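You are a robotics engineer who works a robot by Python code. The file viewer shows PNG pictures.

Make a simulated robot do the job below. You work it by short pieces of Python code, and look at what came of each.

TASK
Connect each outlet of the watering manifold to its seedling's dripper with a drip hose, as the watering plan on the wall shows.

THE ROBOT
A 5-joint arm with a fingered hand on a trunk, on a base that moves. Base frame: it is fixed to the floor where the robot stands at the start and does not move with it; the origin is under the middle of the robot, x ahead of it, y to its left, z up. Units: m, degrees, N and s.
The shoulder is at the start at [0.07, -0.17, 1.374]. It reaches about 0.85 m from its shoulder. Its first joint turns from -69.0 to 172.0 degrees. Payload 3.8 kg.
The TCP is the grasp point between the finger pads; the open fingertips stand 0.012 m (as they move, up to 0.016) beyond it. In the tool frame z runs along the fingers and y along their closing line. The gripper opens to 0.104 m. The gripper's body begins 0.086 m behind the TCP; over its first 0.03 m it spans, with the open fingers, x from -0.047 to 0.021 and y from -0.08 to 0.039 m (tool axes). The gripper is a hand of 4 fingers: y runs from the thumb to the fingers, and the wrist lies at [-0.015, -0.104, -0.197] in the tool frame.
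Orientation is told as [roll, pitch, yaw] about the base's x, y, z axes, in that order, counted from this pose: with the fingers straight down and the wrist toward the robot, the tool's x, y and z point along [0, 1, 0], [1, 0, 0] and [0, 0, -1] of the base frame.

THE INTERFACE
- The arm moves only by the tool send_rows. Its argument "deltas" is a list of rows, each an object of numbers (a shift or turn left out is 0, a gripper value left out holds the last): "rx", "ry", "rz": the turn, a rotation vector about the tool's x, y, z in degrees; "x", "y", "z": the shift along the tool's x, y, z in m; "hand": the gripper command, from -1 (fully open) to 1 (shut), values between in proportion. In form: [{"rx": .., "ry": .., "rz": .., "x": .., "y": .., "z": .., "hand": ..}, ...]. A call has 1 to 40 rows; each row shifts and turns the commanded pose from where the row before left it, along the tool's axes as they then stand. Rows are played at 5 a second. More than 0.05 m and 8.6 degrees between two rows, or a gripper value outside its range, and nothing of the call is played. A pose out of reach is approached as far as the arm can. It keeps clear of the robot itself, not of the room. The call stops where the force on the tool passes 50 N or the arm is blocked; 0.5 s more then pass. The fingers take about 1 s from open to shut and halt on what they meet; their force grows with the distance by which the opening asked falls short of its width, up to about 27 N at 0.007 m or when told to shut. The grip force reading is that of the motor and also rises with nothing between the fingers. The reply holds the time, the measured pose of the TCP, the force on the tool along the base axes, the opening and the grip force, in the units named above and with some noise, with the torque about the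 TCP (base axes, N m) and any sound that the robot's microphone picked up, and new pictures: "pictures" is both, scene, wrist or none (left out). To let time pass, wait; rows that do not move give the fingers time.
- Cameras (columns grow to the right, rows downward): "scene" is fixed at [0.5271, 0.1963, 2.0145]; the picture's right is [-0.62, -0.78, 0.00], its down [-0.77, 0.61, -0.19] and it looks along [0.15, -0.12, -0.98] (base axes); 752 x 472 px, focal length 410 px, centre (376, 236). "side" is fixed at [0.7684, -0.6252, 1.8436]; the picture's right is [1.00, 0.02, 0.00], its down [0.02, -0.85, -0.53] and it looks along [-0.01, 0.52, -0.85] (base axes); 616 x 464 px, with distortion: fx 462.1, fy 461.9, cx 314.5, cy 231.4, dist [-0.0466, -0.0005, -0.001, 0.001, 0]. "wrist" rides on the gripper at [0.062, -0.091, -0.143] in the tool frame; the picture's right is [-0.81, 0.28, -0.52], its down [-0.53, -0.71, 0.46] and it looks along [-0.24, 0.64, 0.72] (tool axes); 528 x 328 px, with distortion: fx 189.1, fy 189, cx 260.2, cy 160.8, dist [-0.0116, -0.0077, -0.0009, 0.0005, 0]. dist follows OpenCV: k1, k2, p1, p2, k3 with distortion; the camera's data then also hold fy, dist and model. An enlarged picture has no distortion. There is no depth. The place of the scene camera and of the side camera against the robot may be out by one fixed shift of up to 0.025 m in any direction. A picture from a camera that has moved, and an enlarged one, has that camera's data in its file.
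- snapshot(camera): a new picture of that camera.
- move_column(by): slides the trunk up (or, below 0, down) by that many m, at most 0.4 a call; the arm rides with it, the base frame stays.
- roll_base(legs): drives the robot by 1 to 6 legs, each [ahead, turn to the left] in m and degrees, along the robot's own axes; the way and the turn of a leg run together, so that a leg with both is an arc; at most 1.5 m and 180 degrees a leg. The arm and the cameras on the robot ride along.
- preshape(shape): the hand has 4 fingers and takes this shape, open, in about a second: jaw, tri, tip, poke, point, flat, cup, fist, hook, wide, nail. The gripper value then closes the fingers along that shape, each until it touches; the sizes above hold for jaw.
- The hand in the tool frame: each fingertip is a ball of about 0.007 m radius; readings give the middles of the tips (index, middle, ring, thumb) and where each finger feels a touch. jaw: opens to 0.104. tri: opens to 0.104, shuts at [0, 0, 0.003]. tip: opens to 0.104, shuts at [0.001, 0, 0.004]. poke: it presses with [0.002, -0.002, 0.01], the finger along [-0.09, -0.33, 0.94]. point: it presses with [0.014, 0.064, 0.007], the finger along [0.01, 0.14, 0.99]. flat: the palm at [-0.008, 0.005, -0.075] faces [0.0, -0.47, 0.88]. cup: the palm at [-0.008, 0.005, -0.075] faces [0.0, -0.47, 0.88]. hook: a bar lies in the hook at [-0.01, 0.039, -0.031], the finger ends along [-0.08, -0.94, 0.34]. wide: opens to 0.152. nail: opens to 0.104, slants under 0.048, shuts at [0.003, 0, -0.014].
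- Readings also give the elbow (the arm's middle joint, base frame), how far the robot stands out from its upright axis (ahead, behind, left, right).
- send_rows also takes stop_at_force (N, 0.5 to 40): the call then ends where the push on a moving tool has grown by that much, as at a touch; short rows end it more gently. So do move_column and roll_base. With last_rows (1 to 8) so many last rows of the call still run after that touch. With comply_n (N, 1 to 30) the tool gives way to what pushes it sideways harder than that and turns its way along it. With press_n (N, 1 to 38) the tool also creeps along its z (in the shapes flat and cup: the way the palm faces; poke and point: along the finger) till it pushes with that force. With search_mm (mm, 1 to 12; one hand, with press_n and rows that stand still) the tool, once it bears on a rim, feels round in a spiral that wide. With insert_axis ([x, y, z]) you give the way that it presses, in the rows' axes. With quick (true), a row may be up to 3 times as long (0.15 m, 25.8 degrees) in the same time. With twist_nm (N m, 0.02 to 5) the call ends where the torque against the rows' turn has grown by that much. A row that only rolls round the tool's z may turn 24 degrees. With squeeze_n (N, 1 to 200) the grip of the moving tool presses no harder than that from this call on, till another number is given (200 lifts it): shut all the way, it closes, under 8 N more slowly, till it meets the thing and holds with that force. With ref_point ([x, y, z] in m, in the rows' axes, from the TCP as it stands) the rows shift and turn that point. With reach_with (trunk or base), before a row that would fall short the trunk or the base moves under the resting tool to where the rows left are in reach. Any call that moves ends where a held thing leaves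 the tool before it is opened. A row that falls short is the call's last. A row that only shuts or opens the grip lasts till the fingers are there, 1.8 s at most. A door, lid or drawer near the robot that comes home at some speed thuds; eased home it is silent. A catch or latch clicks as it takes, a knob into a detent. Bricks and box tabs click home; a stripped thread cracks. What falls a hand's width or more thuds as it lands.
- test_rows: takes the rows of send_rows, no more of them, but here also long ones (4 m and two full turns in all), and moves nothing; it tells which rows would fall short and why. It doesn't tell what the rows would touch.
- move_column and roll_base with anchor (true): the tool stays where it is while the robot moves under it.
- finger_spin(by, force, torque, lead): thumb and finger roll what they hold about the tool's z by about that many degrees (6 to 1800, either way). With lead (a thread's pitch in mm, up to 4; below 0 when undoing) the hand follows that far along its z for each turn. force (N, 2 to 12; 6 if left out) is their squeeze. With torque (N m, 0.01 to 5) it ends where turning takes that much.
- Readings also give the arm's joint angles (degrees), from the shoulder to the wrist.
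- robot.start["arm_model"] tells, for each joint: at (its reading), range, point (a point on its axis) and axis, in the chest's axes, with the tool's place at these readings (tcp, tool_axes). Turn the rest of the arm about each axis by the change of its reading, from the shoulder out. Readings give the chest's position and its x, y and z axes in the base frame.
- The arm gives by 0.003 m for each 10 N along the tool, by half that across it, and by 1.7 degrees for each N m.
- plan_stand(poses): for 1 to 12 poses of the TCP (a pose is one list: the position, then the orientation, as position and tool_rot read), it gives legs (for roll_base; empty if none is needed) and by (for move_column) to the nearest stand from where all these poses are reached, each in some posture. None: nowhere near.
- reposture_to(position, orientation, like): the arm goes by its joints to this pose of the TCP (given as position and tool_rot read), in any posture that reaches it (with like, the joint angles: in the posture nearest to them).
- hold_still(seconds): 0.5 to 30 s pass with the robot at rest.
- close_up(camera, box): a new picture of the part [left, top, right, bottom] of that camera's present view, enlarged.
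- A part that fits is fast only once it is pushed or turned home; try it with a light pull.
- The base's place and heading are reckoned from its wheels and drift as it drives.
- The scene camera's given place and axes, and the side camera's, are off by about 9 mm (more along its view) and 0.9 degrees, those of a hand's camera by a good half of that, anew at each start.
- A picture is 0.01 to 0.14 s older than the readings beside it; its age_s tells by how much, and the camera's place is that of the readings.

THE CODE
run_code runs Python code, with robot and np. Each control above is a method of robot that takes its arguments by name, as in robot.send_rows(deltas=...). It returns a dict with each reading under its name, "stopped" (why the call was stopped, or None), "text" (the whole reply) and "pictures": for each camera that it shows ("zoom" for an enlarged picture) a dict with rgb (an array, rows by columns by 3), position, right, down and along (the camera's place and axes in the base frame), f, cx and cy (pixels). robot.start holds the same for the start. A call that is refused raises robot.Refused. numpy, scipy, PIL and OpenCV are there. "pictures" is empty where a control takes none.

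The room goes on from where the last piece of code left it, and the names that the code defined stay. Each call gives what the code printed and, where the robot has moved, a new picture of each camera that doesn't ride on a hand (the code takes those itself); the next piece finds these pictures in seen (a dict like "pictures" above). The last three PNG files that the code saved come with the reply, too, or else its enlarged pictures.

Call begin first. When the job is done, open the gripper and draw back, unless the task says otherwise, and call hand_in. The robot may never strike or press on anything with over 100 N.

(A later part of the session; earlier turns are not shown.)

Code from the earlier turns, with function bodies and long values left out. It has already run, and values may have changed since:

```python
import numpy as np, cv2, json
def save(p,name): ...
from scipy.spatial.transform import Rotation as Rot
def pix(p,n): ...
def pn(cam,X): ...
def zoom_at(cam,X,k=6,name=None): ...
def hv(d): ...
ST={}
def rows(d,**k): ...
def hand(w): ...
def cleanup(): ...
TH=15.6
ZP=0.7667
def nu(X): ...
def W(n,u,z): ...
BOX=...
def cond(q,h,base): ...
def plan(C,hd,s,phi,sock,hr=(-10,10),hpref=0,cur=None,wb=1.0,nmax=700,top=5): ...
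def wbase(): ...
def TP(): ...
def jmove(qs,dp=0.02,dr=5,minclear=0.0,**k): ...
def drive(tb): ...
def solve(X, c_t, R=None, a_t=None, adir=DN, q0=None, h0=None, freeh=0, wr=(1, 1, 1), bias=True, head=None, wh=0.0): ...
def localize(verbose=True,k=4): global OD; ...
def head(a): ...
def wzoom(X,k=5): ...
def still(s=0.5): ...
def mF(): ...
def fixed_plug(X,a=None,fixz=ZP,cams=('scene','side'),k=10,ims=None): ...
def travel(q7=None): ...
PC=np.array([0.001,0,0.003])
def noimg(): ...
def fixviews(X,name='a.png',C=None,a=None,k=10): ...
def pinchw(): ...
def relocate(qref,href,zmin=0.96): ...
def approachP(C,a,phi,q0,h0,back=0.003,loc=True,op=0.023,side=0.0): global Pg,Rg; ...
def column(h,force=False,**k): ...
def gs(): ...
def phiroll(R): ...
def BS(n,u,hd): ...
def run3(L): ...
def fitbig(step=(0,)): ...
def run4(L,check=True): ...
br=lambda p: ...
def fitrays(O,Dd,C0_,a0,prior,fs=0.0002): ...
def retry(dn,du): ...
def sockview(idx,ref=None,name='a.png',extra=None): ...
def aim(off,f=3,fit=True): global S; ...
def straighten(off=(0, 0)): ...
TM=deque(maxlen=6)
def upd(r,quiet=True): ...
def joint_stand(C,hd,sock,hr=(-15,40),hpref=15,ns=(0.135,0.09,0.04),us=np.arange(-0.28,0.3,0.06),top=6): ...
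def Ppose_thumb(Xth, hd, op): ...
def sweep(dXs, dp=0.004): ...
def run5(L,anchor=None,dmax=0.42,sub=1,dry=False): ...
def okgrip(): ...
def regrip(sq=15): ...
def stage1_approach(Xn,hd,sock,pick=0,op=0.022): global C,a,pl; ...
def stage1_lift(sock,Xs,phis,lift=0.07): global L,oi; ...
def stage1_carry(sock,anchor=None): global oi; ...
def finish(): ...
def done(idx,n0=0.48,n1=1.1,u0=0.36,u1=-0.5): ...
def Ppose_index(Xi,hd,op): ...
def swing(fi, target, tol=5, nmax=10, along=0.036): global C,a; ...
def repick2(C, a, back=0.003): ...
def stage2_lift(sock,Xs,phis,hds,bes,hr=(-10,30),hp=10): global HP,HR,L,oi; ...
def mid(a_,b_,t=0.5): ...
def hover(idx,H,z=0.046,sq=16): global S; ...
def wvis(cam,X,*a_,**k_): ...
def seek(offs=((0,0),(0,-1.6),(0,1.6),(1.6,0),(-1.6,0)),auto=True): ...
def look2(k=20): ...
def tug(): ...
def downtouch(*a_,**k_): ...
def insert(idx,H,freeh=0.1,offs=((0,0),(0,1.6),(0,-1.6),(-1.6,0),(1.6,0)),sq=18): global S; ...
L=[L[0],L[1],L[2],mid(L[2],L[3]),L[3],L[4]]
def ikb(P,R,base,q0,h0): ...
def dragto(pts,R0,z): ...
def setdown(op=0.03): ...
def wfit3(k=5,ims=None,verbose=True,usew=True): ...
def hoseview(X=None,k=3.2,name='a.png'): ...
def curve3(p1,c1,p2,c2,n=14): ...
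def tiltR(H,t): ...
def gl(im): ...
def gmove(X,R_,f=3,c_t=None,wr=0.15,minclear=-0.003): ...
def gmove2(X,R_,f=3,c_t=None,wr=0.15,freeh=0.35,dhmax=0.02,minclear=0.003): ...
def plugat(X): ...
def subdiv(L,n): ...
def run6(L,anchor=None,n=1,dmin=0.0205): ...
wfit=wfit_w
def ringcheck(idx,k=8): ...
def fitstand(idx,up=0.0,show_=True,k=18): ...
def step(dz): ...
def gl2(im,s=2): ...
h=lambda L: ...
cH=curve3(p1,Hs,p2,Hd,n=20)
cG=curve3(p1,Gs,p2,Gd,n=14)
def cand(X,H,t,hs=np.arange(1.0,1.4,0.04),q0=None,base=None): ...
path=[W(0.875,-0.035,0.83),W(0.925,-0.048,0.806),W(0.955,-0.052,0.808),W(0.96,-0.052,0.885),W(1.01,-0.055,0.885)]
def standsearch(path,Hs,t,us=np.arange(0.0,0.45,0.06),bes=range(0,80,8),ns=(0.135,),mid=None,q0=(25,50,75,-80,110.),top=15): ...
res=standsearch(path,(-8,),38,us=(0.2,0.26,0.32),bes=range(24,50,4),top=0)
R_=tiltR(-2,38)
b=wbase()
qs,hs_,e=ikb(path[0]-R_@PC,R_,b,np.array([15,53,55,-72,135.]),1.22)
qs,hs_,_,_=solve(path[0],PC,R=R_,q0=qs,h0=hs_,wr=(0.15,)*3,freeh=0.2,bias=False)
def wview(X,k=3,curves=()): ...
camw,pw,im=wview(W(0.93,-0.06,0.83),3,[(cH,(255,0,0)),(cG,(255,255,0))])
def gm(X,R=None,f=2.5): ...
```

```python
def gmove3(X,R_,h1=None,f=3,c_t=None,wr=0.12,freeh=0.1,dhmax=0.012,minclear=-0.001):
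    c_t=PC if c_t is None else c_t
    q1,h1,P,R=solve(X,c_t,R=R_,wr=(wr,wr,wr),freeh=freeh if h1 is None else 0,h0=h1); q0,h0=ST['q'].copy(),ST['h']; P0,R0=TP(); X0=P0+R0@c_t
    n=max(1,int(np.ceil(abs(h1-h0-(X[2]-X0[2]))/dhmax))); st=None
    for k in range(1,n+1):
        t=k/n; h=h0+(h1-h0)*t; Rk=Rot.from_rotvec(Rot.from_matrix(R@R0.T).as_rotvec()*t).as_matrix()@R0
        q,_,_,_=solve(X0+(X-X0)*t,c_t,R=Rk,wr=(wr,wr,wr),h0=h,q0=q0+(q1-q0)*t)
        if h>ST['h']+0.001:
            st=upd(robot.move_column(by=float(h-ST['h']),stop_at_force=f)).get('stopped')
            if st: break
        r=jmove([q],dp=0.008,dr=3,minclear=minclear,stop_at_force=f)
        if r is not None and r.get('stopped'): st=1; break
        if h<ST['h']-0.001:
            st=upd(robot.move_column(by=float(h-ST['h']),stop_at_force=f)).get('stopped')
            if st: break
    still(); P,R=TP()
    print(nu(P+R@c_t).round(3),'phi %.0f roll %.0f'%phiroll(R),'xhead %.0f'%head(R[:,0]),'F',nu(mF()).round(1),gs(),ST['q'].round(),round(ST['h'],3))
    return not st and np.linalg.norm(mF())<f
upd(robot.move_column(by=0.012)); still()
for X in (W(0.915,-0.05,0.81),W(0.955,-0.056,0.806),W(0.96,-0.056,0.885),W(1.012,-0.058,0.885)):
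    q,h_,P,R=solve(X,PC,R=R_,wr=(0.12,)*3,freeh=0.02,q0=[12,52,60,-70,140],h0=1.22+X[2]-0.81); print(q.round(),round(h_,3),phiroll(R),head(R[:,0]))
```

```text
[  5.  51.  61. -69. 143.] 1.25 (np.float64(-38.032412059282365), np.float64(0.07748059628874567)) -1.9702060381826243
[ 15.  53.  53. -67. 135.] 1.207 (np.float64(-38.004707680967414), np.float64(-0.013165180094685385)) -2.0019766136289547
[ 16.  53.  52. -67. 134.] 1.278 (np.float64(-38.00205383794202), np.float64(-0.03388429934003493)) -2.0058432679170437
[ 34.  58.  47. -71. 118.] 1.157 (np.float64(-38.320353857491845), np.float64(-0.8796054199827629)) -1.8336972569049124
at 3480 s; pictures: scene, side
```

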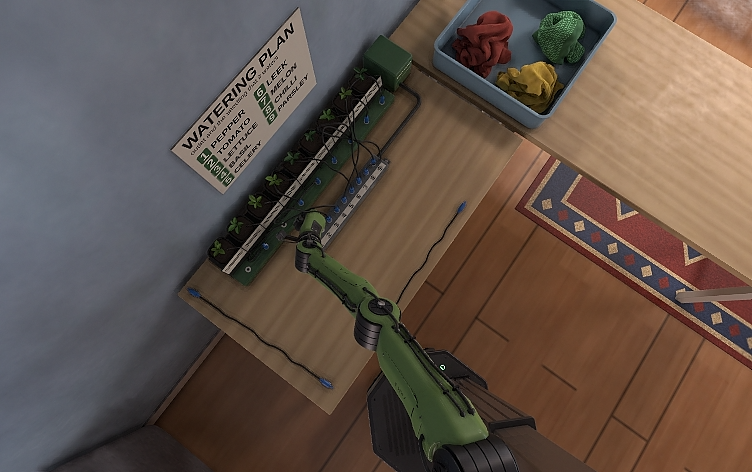

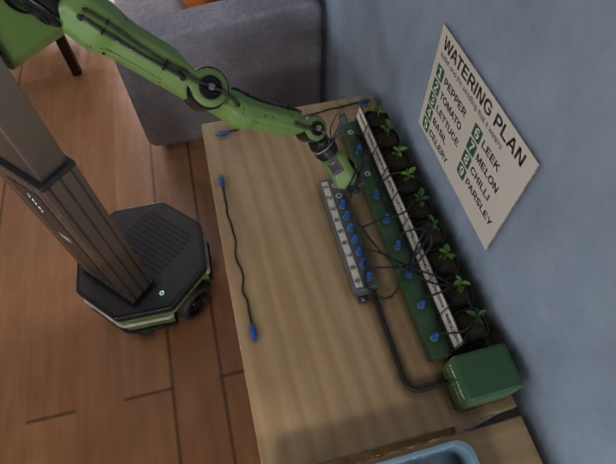

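```python
ok=gmove3(W(0.912,-0.05,0.81),R_,h1=1.20)
ok=ok and gmove3(W(0.93,-0.055,0.806),R_,h1=ST['h'])
ok=ok and gmove3(W(0.955,-0.056,0.806),R_,h1=ST['h'])
hoseview(W(0.94,-0.04,0.84),6)
```

```text
[ 0.912 -0.049  0.811] phi -40 roll 4 xhead -0 F [ 0.  -0.1  0.1] tips d [ 4.1  9.5 -0.6] w 0.2 g 4.2 [  2.  55.  70. -79. 145.] 1.202
t 3518.5 P [0.909  0.1566 0.809 ] rot [39.2, -3.1, -80.4] q [  5.1  54.5  65.9 -75.9 142.1] h 1.2017 base [ 0.0816  0.243  56.8455] F [-0.7  0.2  1.7] w 0.0002 g 3.8 stop stopped in row 3: the force on the tool changed by as much as was asked; the commanded pose now lies on the row's line, as far along as the tool got {"joints allow a turn about the tool's z of": [0.0, 0.0], 'stopped in row 3': "the force on the tool changed by as much as was asked; the commanded pose now lies on the row's line, as far along as the tool got"}
[ 0.924 -0.052  0.807] phi -39 roll 3 xhead -1 F [-0.5  0.4  1.4] tips d [ 5.3  9.9 -0.4] w 0.2 g 4.0 [  5.  54.  66. -76. 142.] 1.202
at 3519 s; pictures: scene, side, a.png
```

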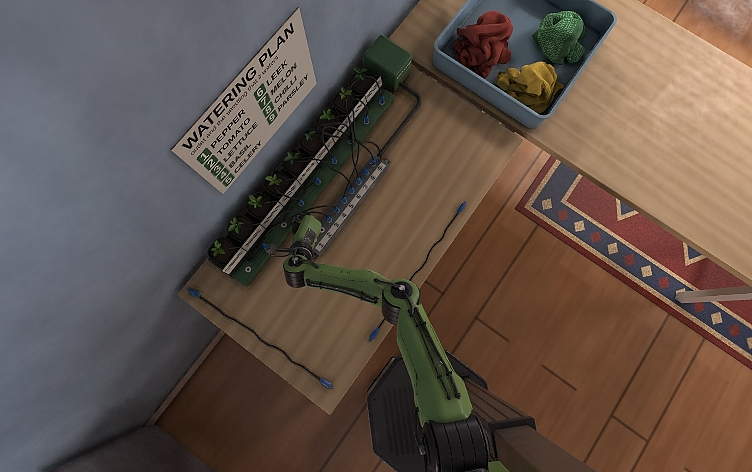

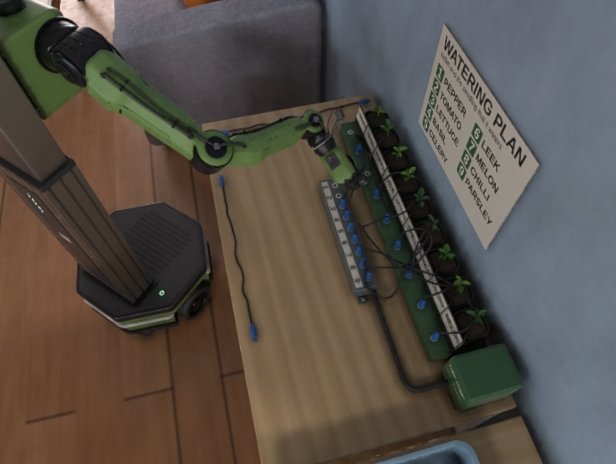

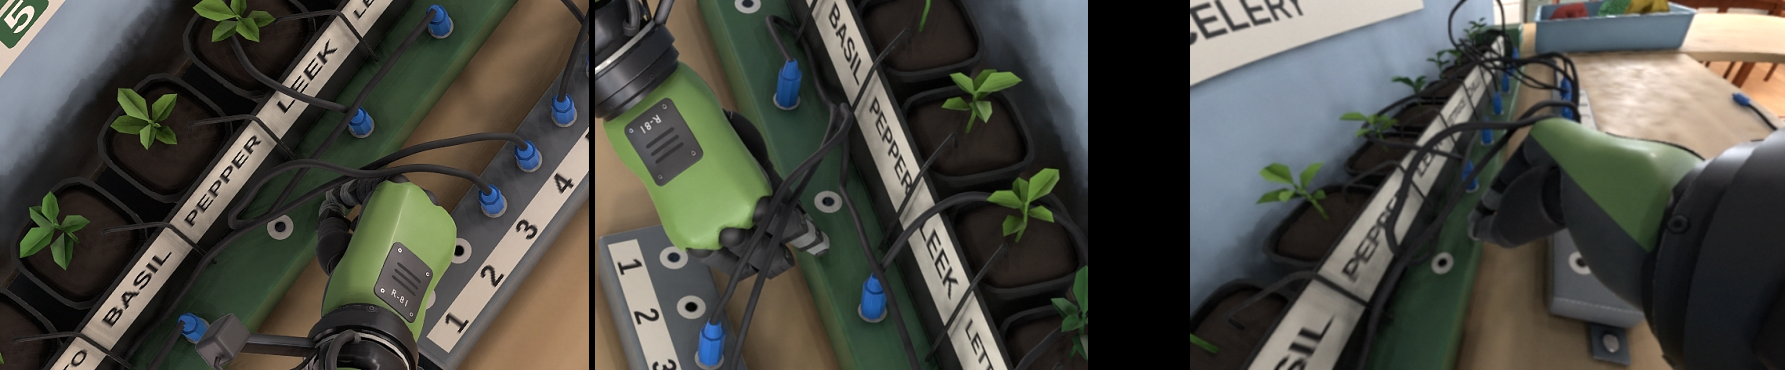

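```python
upd(robot.move_column(by=0.004)); still()
ok=gmove3(W(0.957,-0.056,0.811),R_,h1=ST['h'])
hoseview(W(0.94,-0.04,0.84),6,'a.png')
if ok:
    r=upd(robot.move_column(by=0.035,stop_at_force=3)); still(); print(nu(mF()).round(1))
    hoseview(W(0.94,-0.04,0.85),5,'b.png')
```

```text
[ 0.956 -0.056  0.811] phi -38 roll 0 xhead -1 F [-0.7 -0.1 -0.3] tips d [ 5.3  9.9 -0.4] w 0.2 g 3.9 [ 15.  53.  53. -68. 134.] 1.205
[-0.4 -0.2 -1. ]
at 3529 s; pictures: scene, side, a.png, b.png
```

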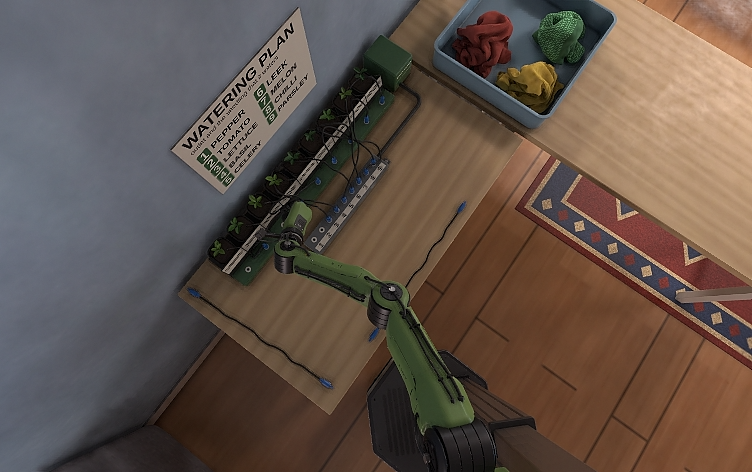

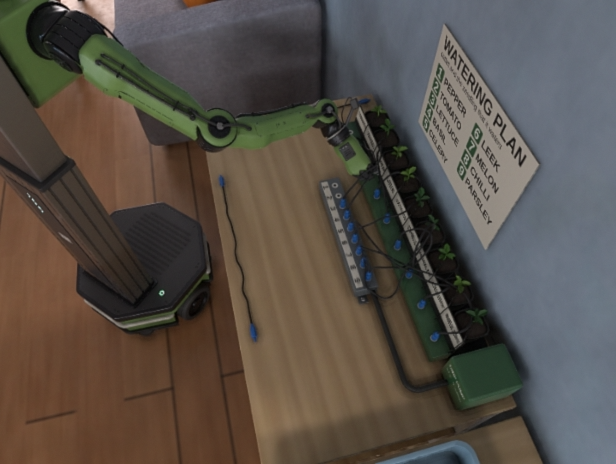

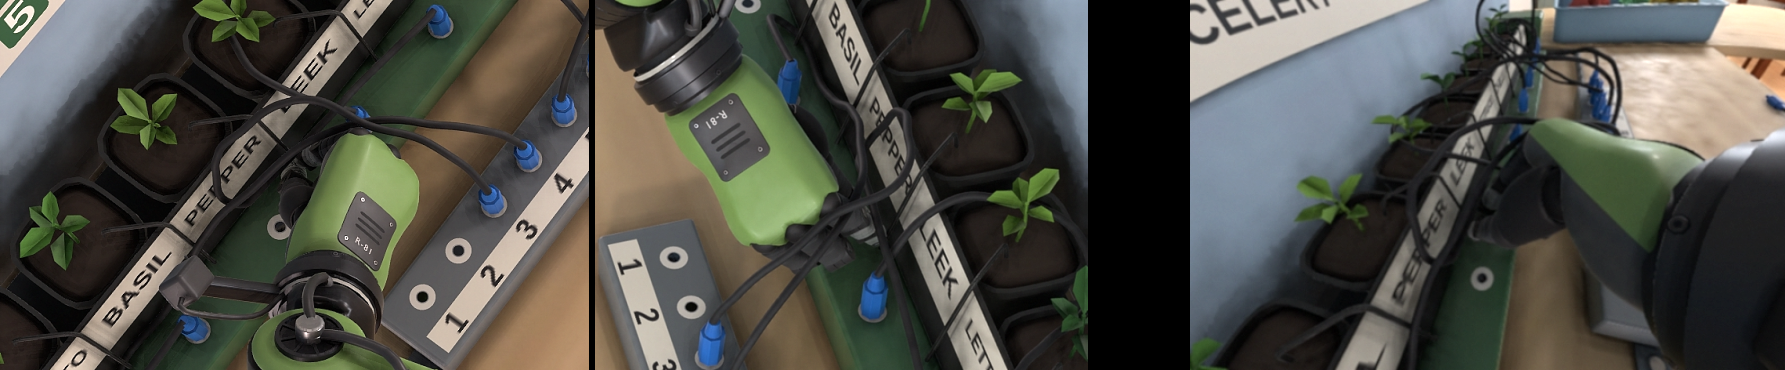

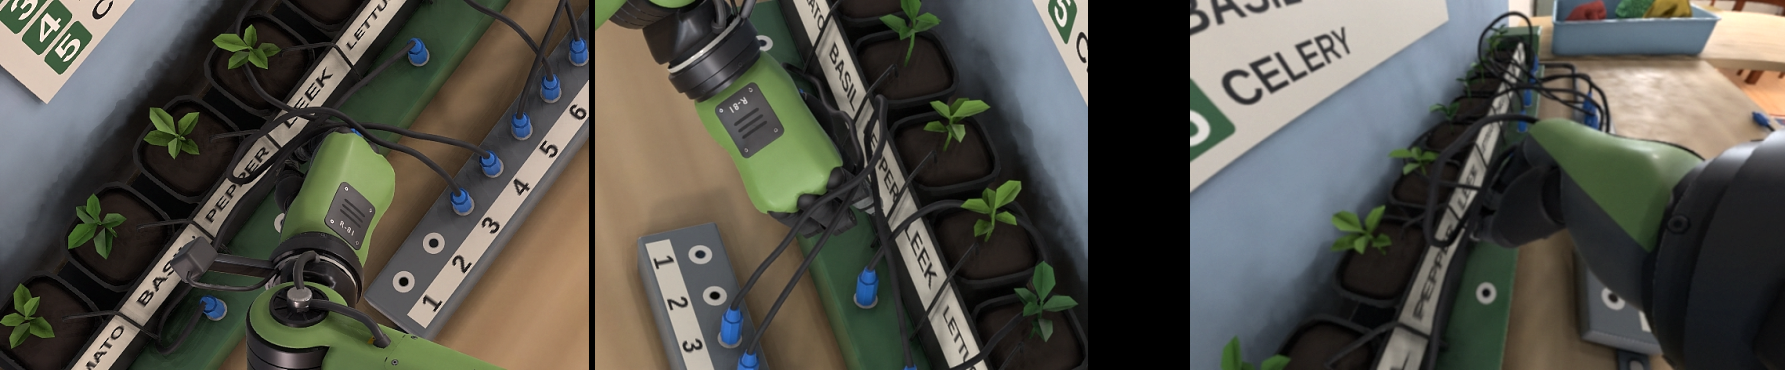

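```python
ok=gmove3(W(0.962,-0.056,0.882),R_,h1=ST['h']+0.015)
if ok: ok=gmove3(W(0.988,-0.056,0.886),R_,h1=ST['h'],minclear=-0.02)
hoseview(W(0.96,-0.02,0.86),4.5,'a.png')
```

```text
[ 0.961 -0.056  0.88 ] phi -38 roll 1 xhead -2 F [-1.9 -0.9 -2.5] tips d [ 5.3  9.9 -0.4] w 0.2 g 4.1 [ 16.  54.  55. -71. 134.] 1.252
at 3536 s; pictures: scene, side, a.png
```

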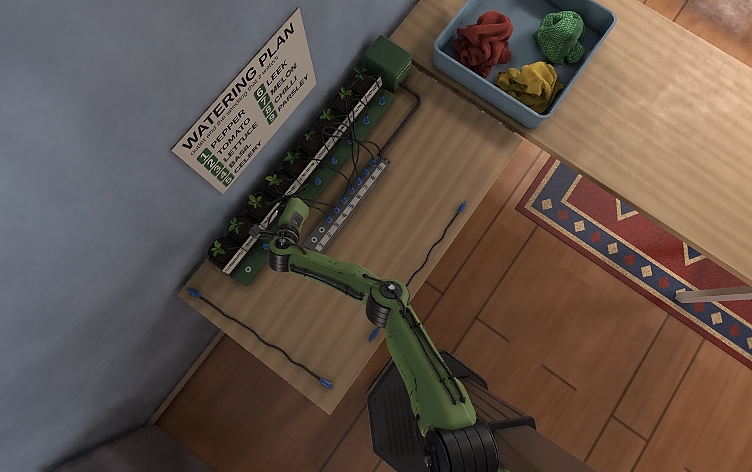

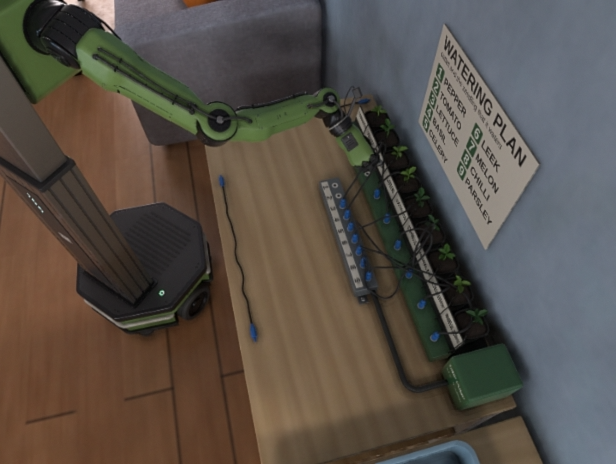

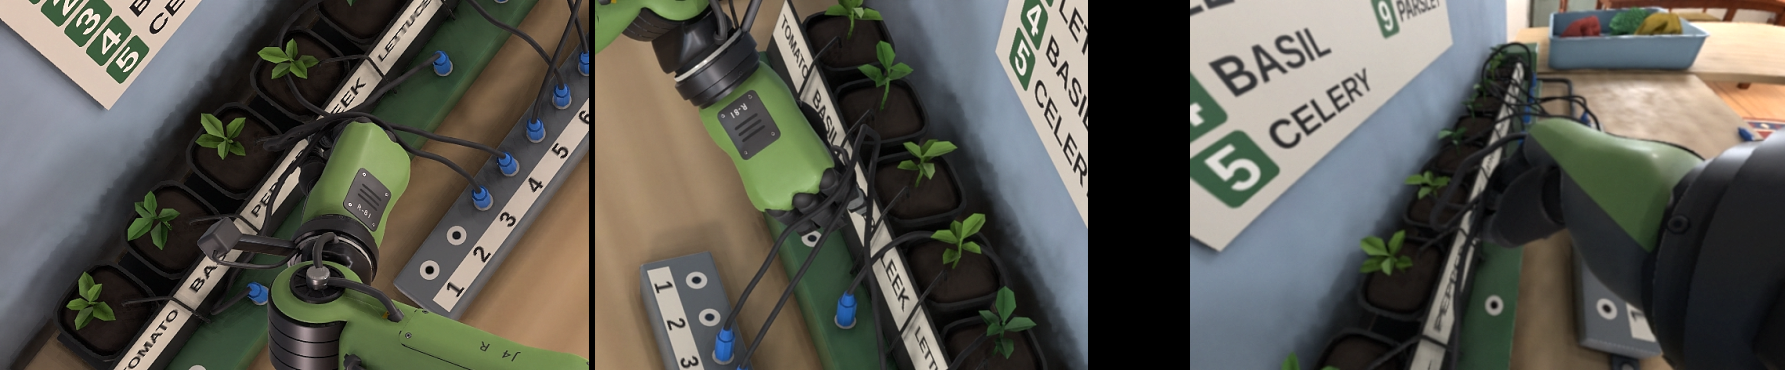

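```python
upd(robot.move_column(by=-0.008,stop_at_force=3)); still(); print(nu(mF()).round(1),nu(pinchw()))
X=W(0.95,-0.03,0.87)
p1=zoom_at('scene',X,5.5); p2=zoom_at('side',X,4.5)
save(gl2(p1['rgb']),'a.png'); save(gl2(p2['rgb']),'b.png'); cleanup()
```

```text
[-0.7  0.3 -0.6] [ 0.9608 -0.0551  0.8715]
at 3539 s; pictures: scene, side, a.png, b.png
```

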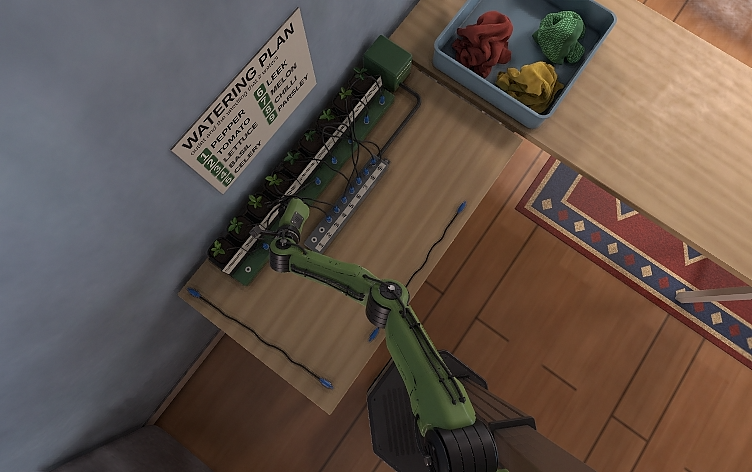

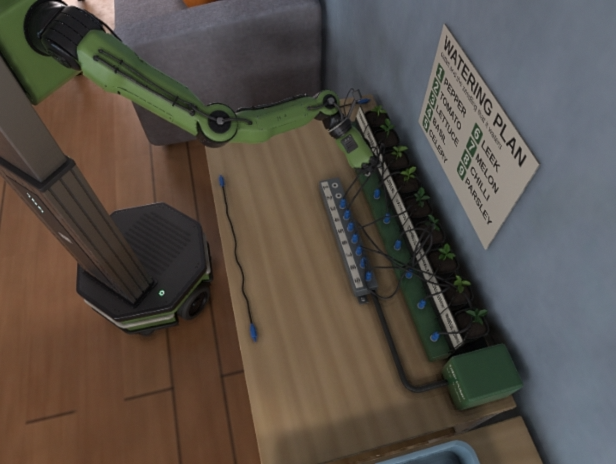

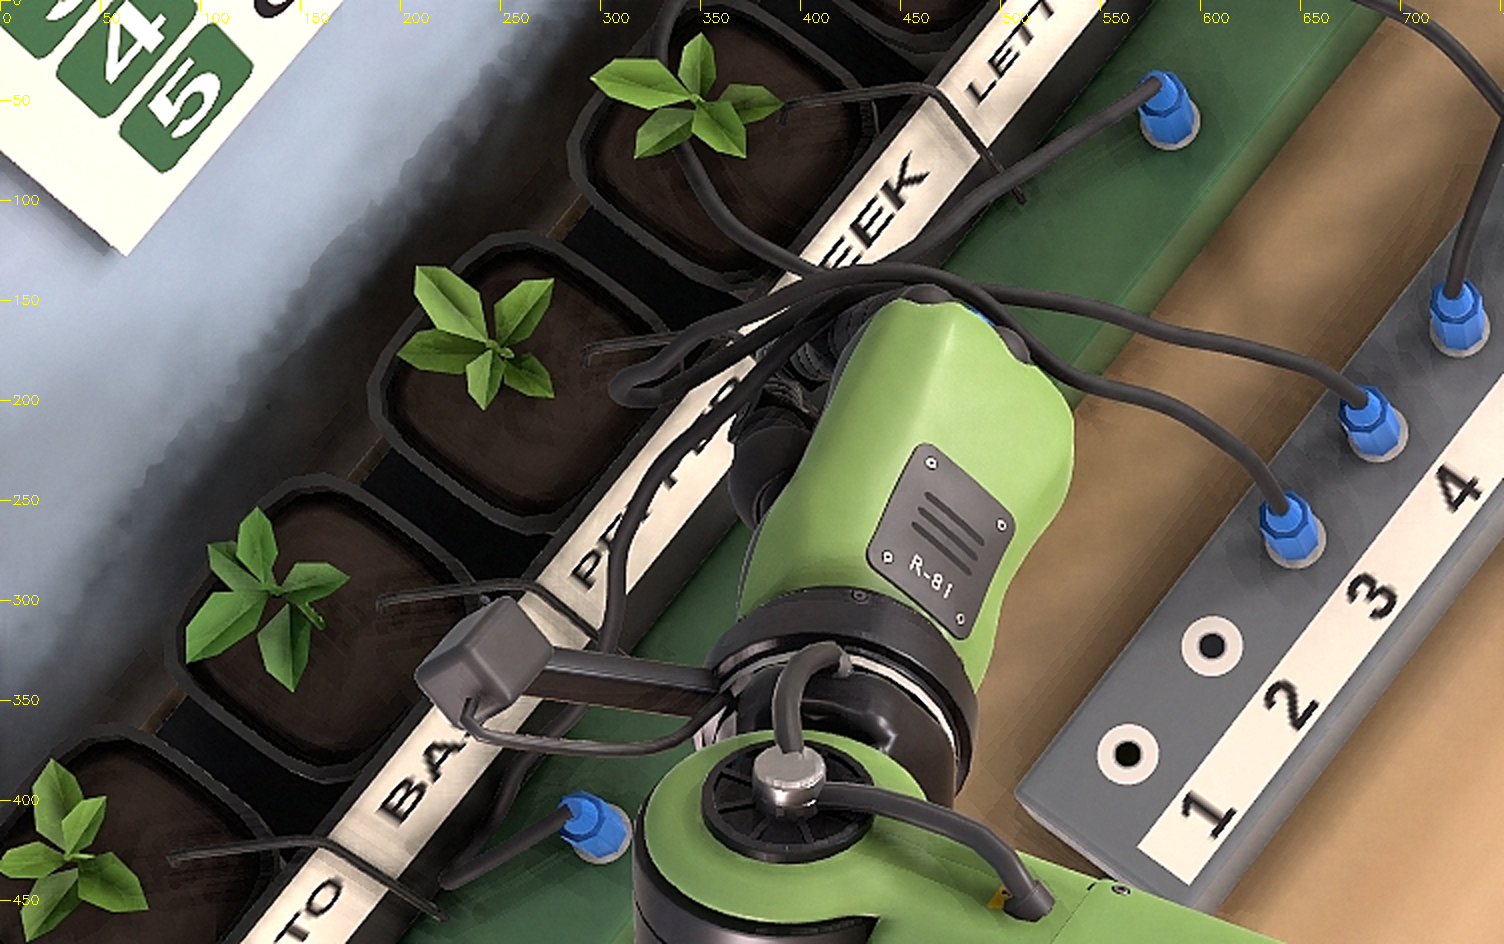

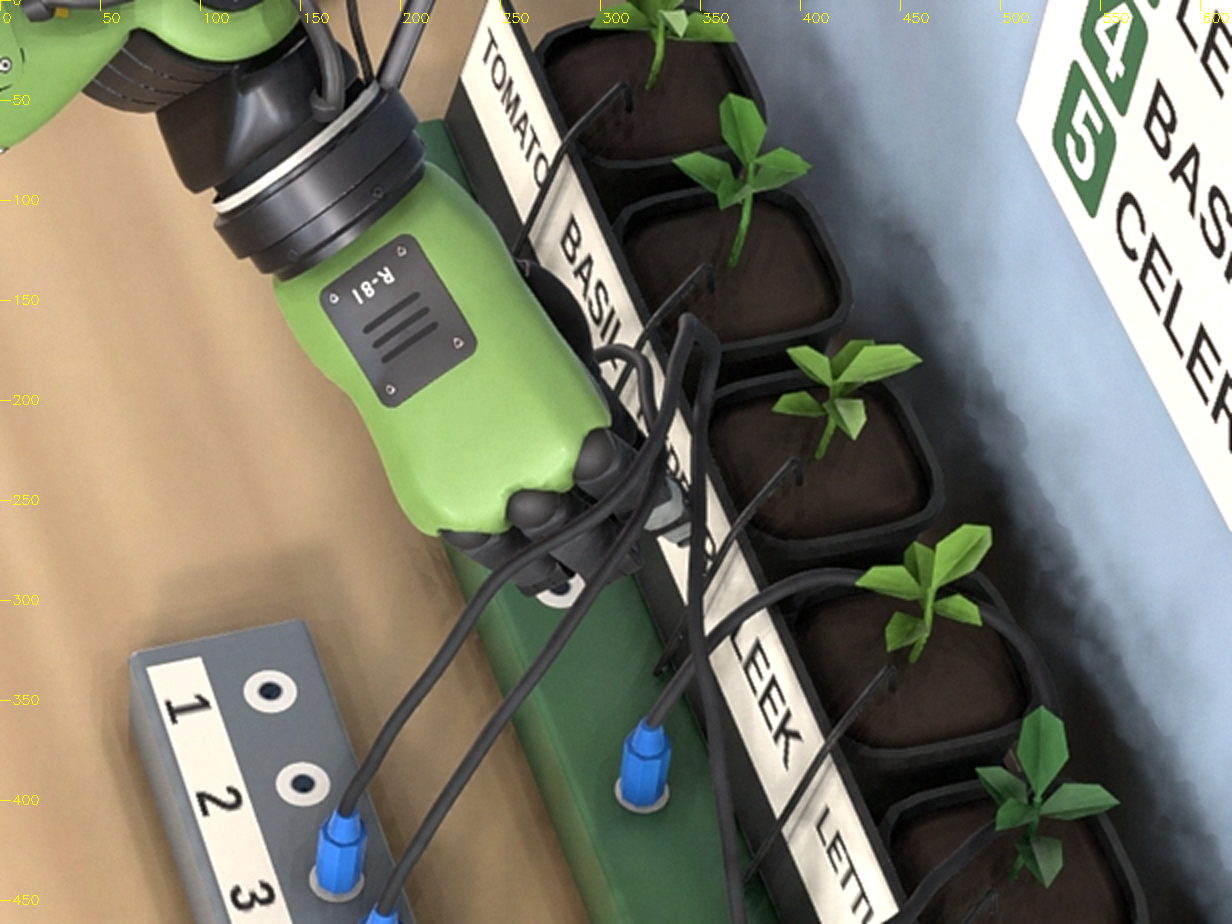

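```python
ok=gmove3(W(0.95,-0.045,0.835),R_,h1=ST['h']-0.035)
ok=gmove3(W(0.90,-0.02,0.83),R_,h1=ST['h'])
ok=gmove3(W(0.85,0.01,0.87),R_,h1=ST['h']+0.05)
hoseview(W(0.95,-0.02,0.85),5,'a.png')
```

```text
[ 0.95  -0.045  0.837] phi -39 roll 2 xhead -1 F [-0.   0.2  0.6] tips d [ 5.3  9.9 -0.4] w 0.2 g 4.2 [ 13.  54.  60. -73. 136.] 1.213
[ 0.9   -0.021  0.83 ] phi -39 roll 3 xhead -1 F [0.  0.3 0.1] tips d [ 3.   9.7 -0.2] w 0.2 g 3.8 [  2.  54.  76. -84. 144.] 1.213
[0.849 0.01  0.867] phi -40 roll 2 xhead -1 F [-0.2 -0.1 -0. ] tips d [ 3.  10.9 -0.5] w 0.2 g 3.9 [ -6.  54.  90. -92. 152.] 1.26
at 3557 s; pictures: scene, side, a.png
```

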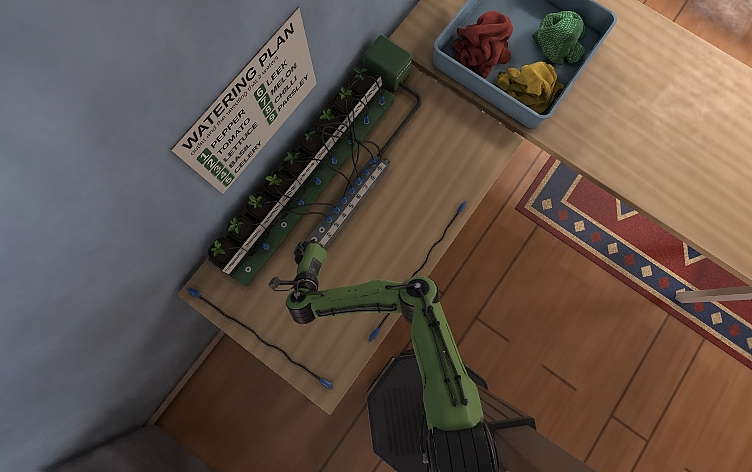

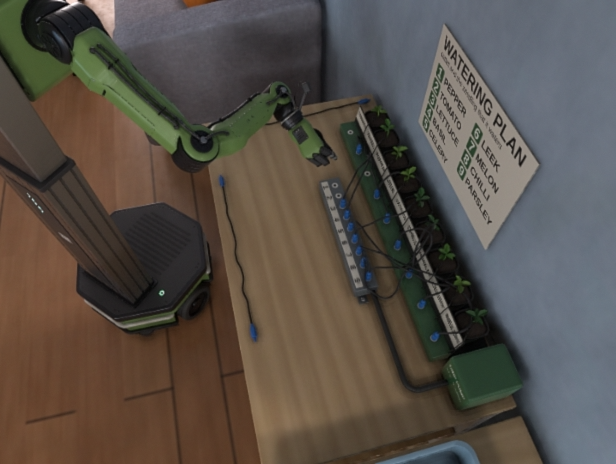

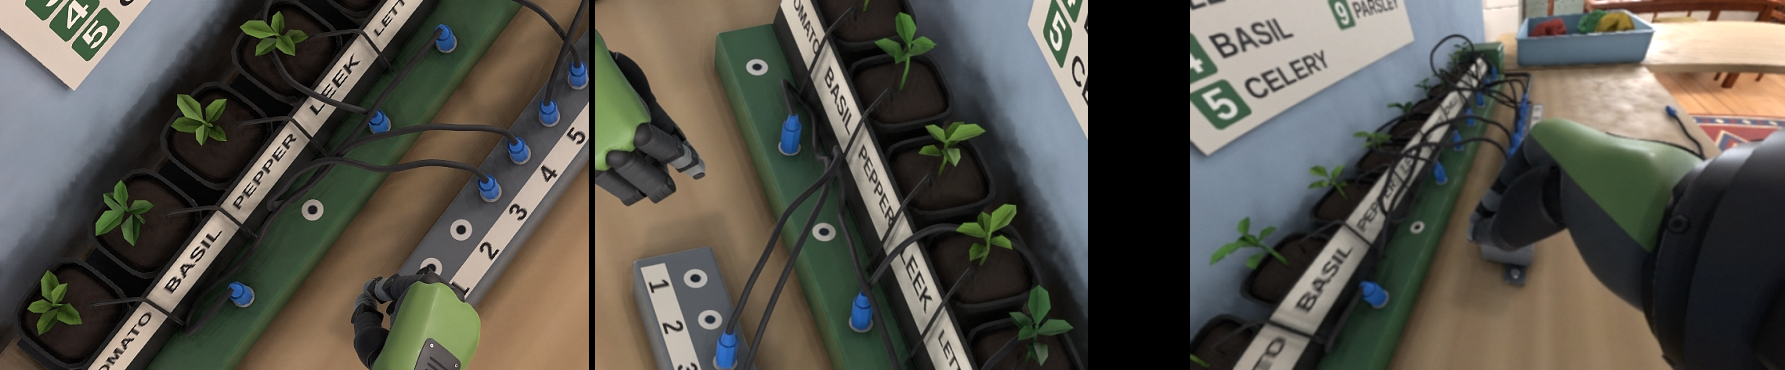

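```python
upd(robot.move_column(by=0.15,stop_at_force=3)); still()
rows([{'hand':hand(0.022)},{},{}],squeeze_n=200)
travel(); still(1)
for i in (2,3,10,13): fitstand(i)
Cl,al=fixed_plug(W(0.528,0.087,ZP),hv(TH+90)) or (None,None)
C,a=fixed_plug(W(0.535,-0.395,ZP),hv(TH-90))
o=plan(C,TH+head(a),-1,56,1,hr=(-28,-8),hpref=-18,nmax=2500,top=4,wb=1.0); noimg()
```

```text
2 C-S [ 0.8 -0.4 13.8] tilt 2.3 head 179 good 0.60 bad 0.00 tip [ -0.2  -0.4 -10.4]
3 C-S [ 1.  -0.  12.2] tilt 3.5 head -151 good 0.66 bad 0.00 tip [ -0.2  -0.7 -11.9]
10 C-S [ 0.2 -0.6 12.1] tilt 0.8 head 158 good 0.79 bad 0.00 tip [ -0.1  -0.4 -12.1]
13 C-S [ 0.1 -0.4 12.2] tilt 0.6 head -54 good 0.59 bad 0.00 tip [  0.3  -0.6 -12. ]
plug [0.5276 0.0857 0.7667] head 91.0 el -0.2 good 0.93 bad 0.00 ['scene', 'side']
plug [ 0.5346 -0.397   0.7668] head -89.2 el -0.3 good 0.92 bad 0.00 ['scene', 'side']
none 2500 0 (np.float64(0.006329638626698228), (np.int64(0), np.int64(0)))
at 3576 s; pictures: scene, side, z.png
```

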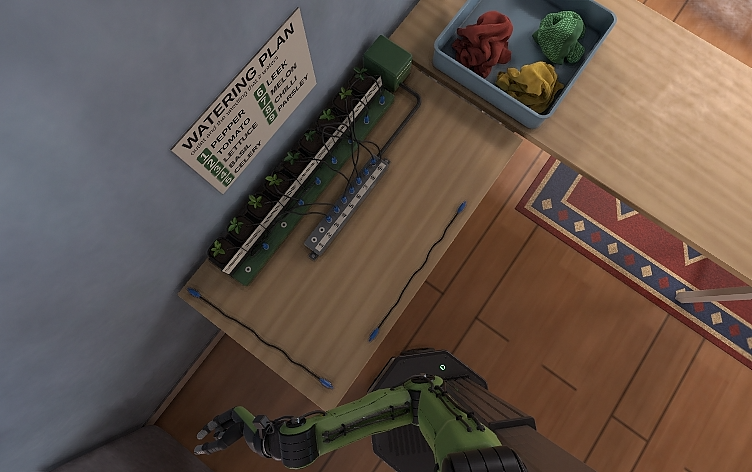

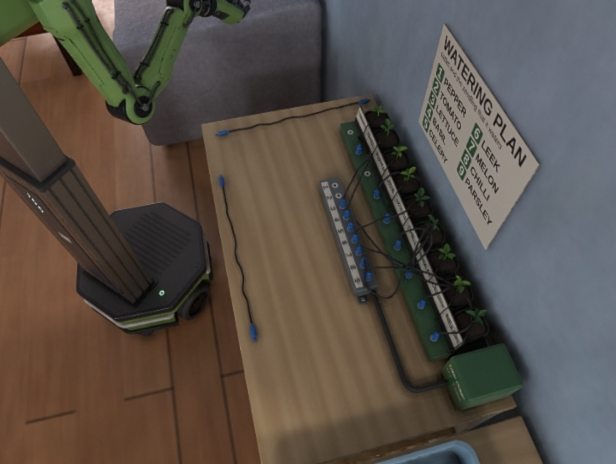

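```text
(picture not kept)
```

```python
o=joint_stand(C,head(a),1,hr=(-28,-8),hpref=-19,ns=(0.135,0.09,0.04,-0.01),us=np.arange(-0.28,0.35,0.06),top=8)
```

```text
cost 1.16 n,u 0.090 0.32 pick hd -8 h 1.19 q [ 10.  45.  64. -27. -17.] | hd 32 H -18 h 1.15 q [ 20.  53.  64. -85. 132.]
cost 1.21 n,u 0.135 0.32 pick hd -10 h 1.18 q [  6.  46.  70. -29. -15.] | hd 25 H -15 h 1.11 q [ 18.  52.  82. -95. 127.]
cost 1.24 n,u 0.040 0.32 pick hd 0 h 1.16 q [ 12.  50.  59. -29. -11.] | hd 39 H -20 h 1.11 q [ 29.  59.  47. -81. 129.]
cost 1.29 n,u -0.010 -0.16 pick hd 97 h 1.35 q [-55.  32.  60. -64.  92.] | hd 81 H -14 h 1.11 q [ 32.  64.  30. -93. 147.]
cost 1.36 n,u 0.040 -0.28 pick hd 90 h 1.33 q [-49.  38.  87. -92.  85.] | hd 88 H -14 h 1.07 q [  33.   64.   39. -108.  151.]
cost 1.37 n,u 0.040 -0.22 pick hd 100 h 1.36 q [-53.  29.  71. -77.  93.] | hd 81 H -15 h 1.15 q [  28.   57.   41. -102.  155.]
cost 1.40 n,u 0.040 0.26 pick hd 4 h 1.13 q [ -2.  59.  78. -42.   5.] | hd 39 H -18 h 1.07 q [ 29.  58.  61. -92. 128.]
cost 1.53 n,u -0.010 0.32 pick hd 4 h 1.15 q [ 19.  49.  51. -28. -16.] | hd 46 H -14 h 0.99 q [ 44.  70.  35. -77. 113.]
at 3576 s; pictures: none, as the robot has not moved
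```

```python
pl=o[0]
drive(pl['base']); TM.clear()
approachP(C,a,56,pl['q'],pl['h'],back=0.004,op=0.022)
fixed_plug(C,a); fixviews(C,'a.png',C,a); cleanup()
```

```text
legs [[0.0, -108.704], [-0.111, 0.0], [0.0, 56.829]]
pick q [ 12.  44.  65. -29. -18.] h 1.175 rot err (tool) [-0.  0. -0.] clear (np.float64(0.006288775300963065), (np.int64(0), np.int64(0)))
look [ 19.  26.  69. -21.   6.] 3
loc 3 of 3 shift [ 0.0021  0.0021 -0.5269] rms 0.39 pose fix [ 0.0009  0.0008 -0.0541] [ 0.0239 -0.0457  0.0014] OD [-0.0014  0.0055  1.8916]
over: err [-0.5 -0.2 13.1] rot [ 0.4 -0.1 -0.2] F [-0.  -0.2  0.2]
plug [ 0.5347 -0.3969  0.7668] head -90.1 el -0.1 good 0.77 bad 0.00 ['scene', 'side']
at 3601 s; pictures: scene, side, a.png
```

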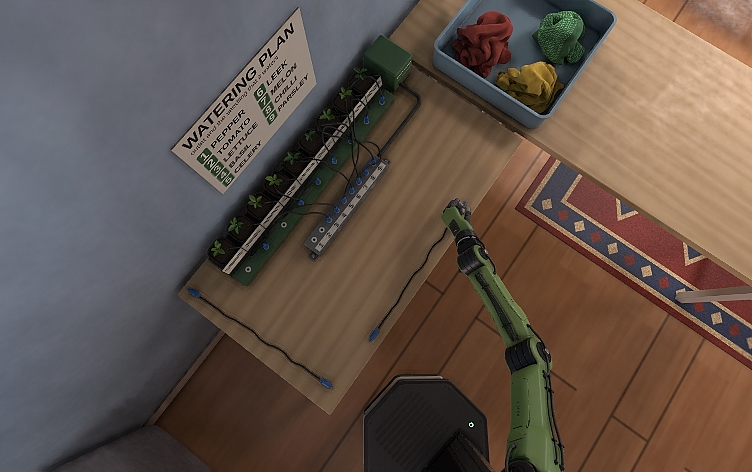

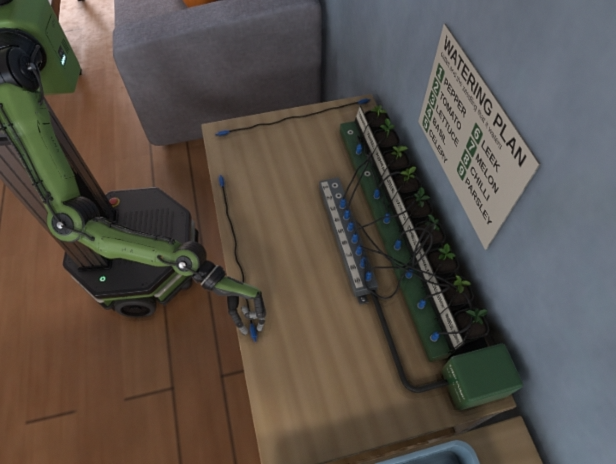

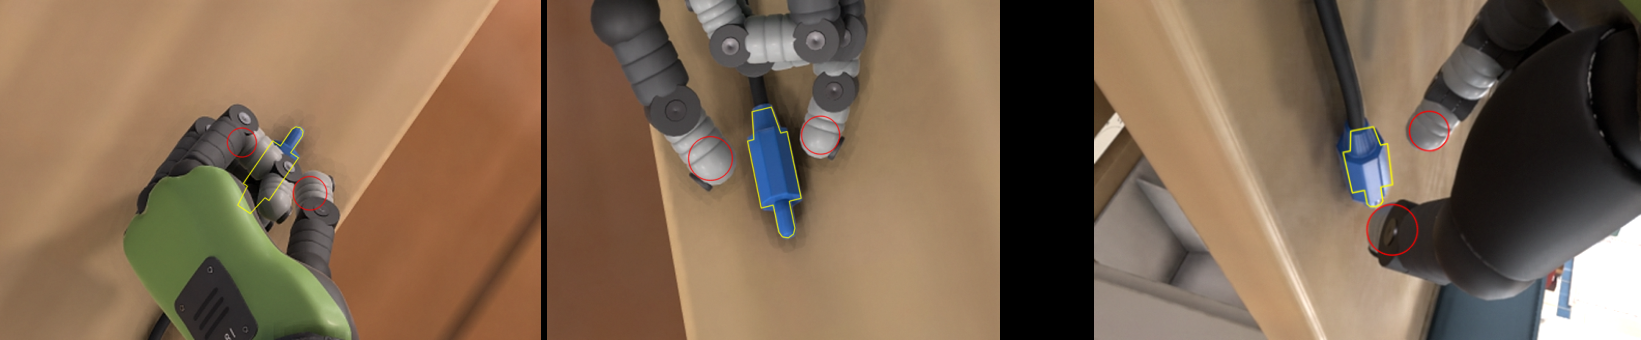

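```python
Xs=[W(0.60,-0.385,0.825),W(0.68,-0.35,0.835),W(0.745,-0.27,0.855),W(0.77,-0.18,0.875),W(0.785,-0.11,0.885)]
ok=stage2_lift(1,Xs,[52,42,22,-5,-24],[-92,-100,-125,-152,-178],[26,29,32,35,38],hr=(-28,-12),hp=-19); print(ok)
```

```text
down: pinch h 6.6 F [-0.1  0.   0.7] stop
touch [([3.0, 19.9, 12.7], 'z -0.5'), None, None, None]
touch [([1.3, 9.4, 5.1], 'z 5.2'), None, None, ([0.6, -6.1, 2.1], 'z 7.5')]
g 3.0 F [0.   0.01 1.28]
hand c [-0.9  1.5  6.3] ay 0.027 theta -34.1 good 0.44 bad 0.00 | el 0.3 head -88 | g 3.0 delta idx 0.0 th 1.6 along -4.0
hand c [-0.5  0.5  5.3] ay 0.015 theta -34.4 good 0.44 bad 0.00 | el 0.5 head -89 | g 3.3 delta idx -0.2 th 1.5 along -3.0
squeeze asked 25.0 got 11.4 w 13.3 tips dx 0.7 dz 0.7
hand c [-0.1  0.3  4.6] ay 0.008 theta -34.6 good 0.44 bad 0.00 | el 0.8 head -89 | g 11.4 delta idx 0.5 th 1.4 along -2.0
touch [([1.5, 6.6, 2.8], 'z 11.3'), None, None, ([-0.2, -6.9, 2.4], 'z 13.1')]
delta 1.0
True tips d [ 0.7 23.4  0.7] w 13.3 g 11.4
hand c [-0.3  0.5  4.7] ay 0.014 theta -35.5 good 0.45 bad 0.00 | el 1.7 head -89 | g 11.4 delta idx 0.5 th 1.4 along -2.2
tips d [ 0.7 23.4  0.7] w 13.3 g 11.4 [ 0.535 -0.395  0.822]
   cost 0.50 base n,u [0.088 0.323] hd 32 | H -20 h 1.12 q [ 23.  54.  63. -89. 131.] cond 0.36 clear 0.006
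   cost 0.54 base n,u [0.088 0.323] hd 35 | H -21 h 1.19 q [ 19.  53.  54. -80. 137.] cond 0.33 clear 0.006
   cost 0.55 base n,u [0.088 0.323] hd 32 | H -17 h 1.15 q [ 21.  53.  61. -83. 132.] cond 0.35 clear 0.005
[ 15.  50.  62. -36.  -4.] h 1.20 beta 0 X [ 0.6   -0.383  0.828] phi 51 roll 5 plug head -95 el -3 clear 0.065
[ 18.  55.  60. -43.  15.] h 1.17 beta 8 X [ 0.679 -0.348  0.838] phi 41 roll 14 plug head -102 el -13 clear 0.074
[ 21.  54.  60. -54.  41.] h 1.19 beta 15 X [ 0.743 -0.269  0.858] phi 19 roll 20 plug head -113 el -33 clear 0.078
[ 21.  51.  62. -69.  71.] h 1.24 beta 20 X [ 0.769 -0.18   0.878] phi -2 roll 14 plug head -133 el -54 clear 0.078
[ 21.  50.  64. -83. 102.] h 1.26 beta 25 X [ 0.785 -0.11   0.887] phi -17 roll 7 plug head -158 el -70 clear 0.082
[ 23.  54.  63. -89. 131.] h 1.17 beta 32 X [ 0.839 -0.072  0.86 ] phi -36 roll -1 plug head -12 el -90 clear 0.036
True
at 3610 s; pictures: scene, side, a.png
```

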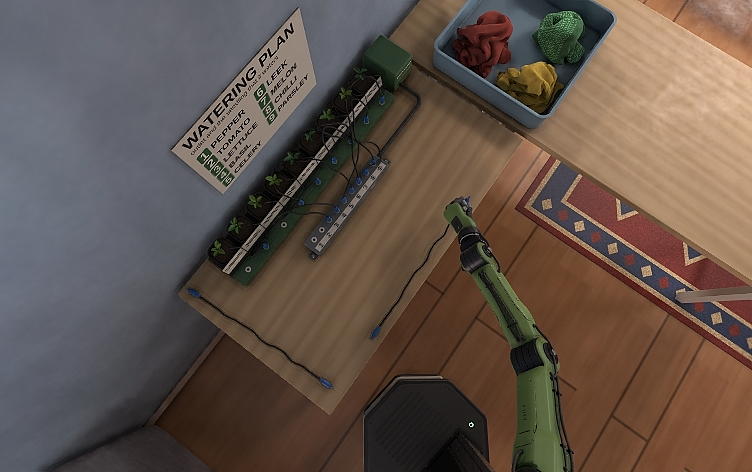

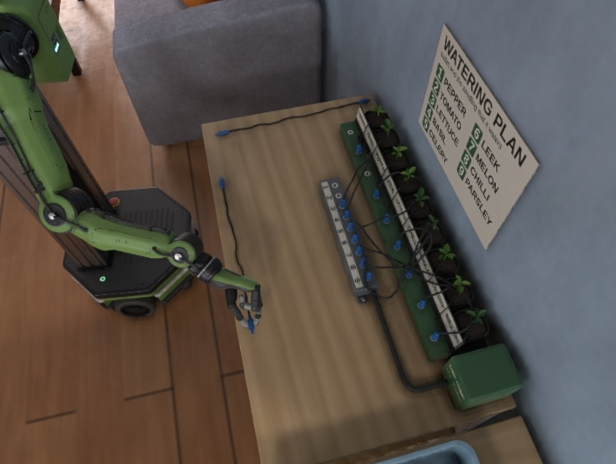

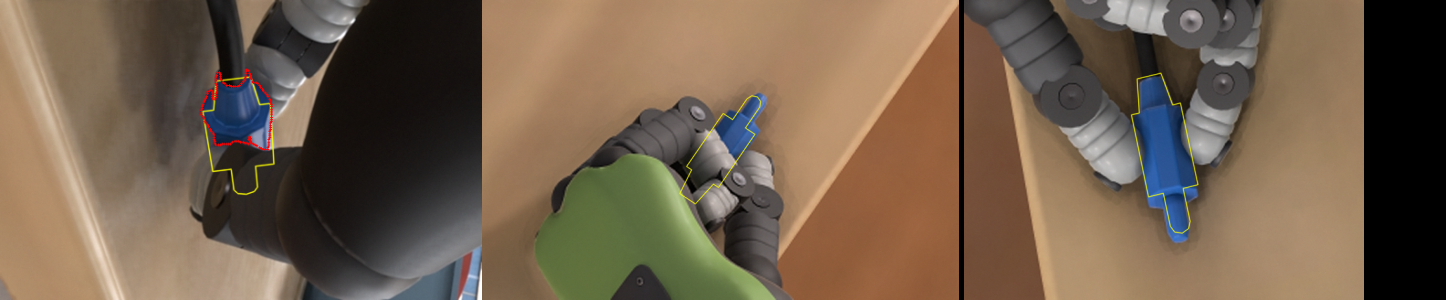

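```python
ok=run6(L[:2],None,3); wfit()
hoseview(W(0.62,-0.12,0.8),2.2)
```

```text
tips d [ 0.7 23.4  0.7] w 13.2 g 10.9 [ 0.557 -0.393  0.823]
tips d [ 0.2 23.   2.1] w 12.4 g 11.1 [ 0.579 -0.389  0.822]
tips d [ 0.2 23.   2.1] w 12.4 g 11.4 [ 0.603 -0.384  0.824]
tips d [ 0.2 23.   2.1] w 12.4 g 11.1 [ 0.63  -0.374  0.826]
tips d [ 0.2 23.   2.1] w 12.5 g 11.0 [ 0.655 -0.362  0.831]
tips d [ 0.2 23.   2.1] w 12.5 g 11.1 [ 0.681 -0.346  0.835]
hand c [-0.5  0.3  4.8] ay 0.020 theta -37.3 good 0.49 bad 0.00 | el -11.3 head -102 | g 11.1 delta idx -0.1 th 1.4 along -2.2
at 3627 s; pictures: scene, side, a.png
```

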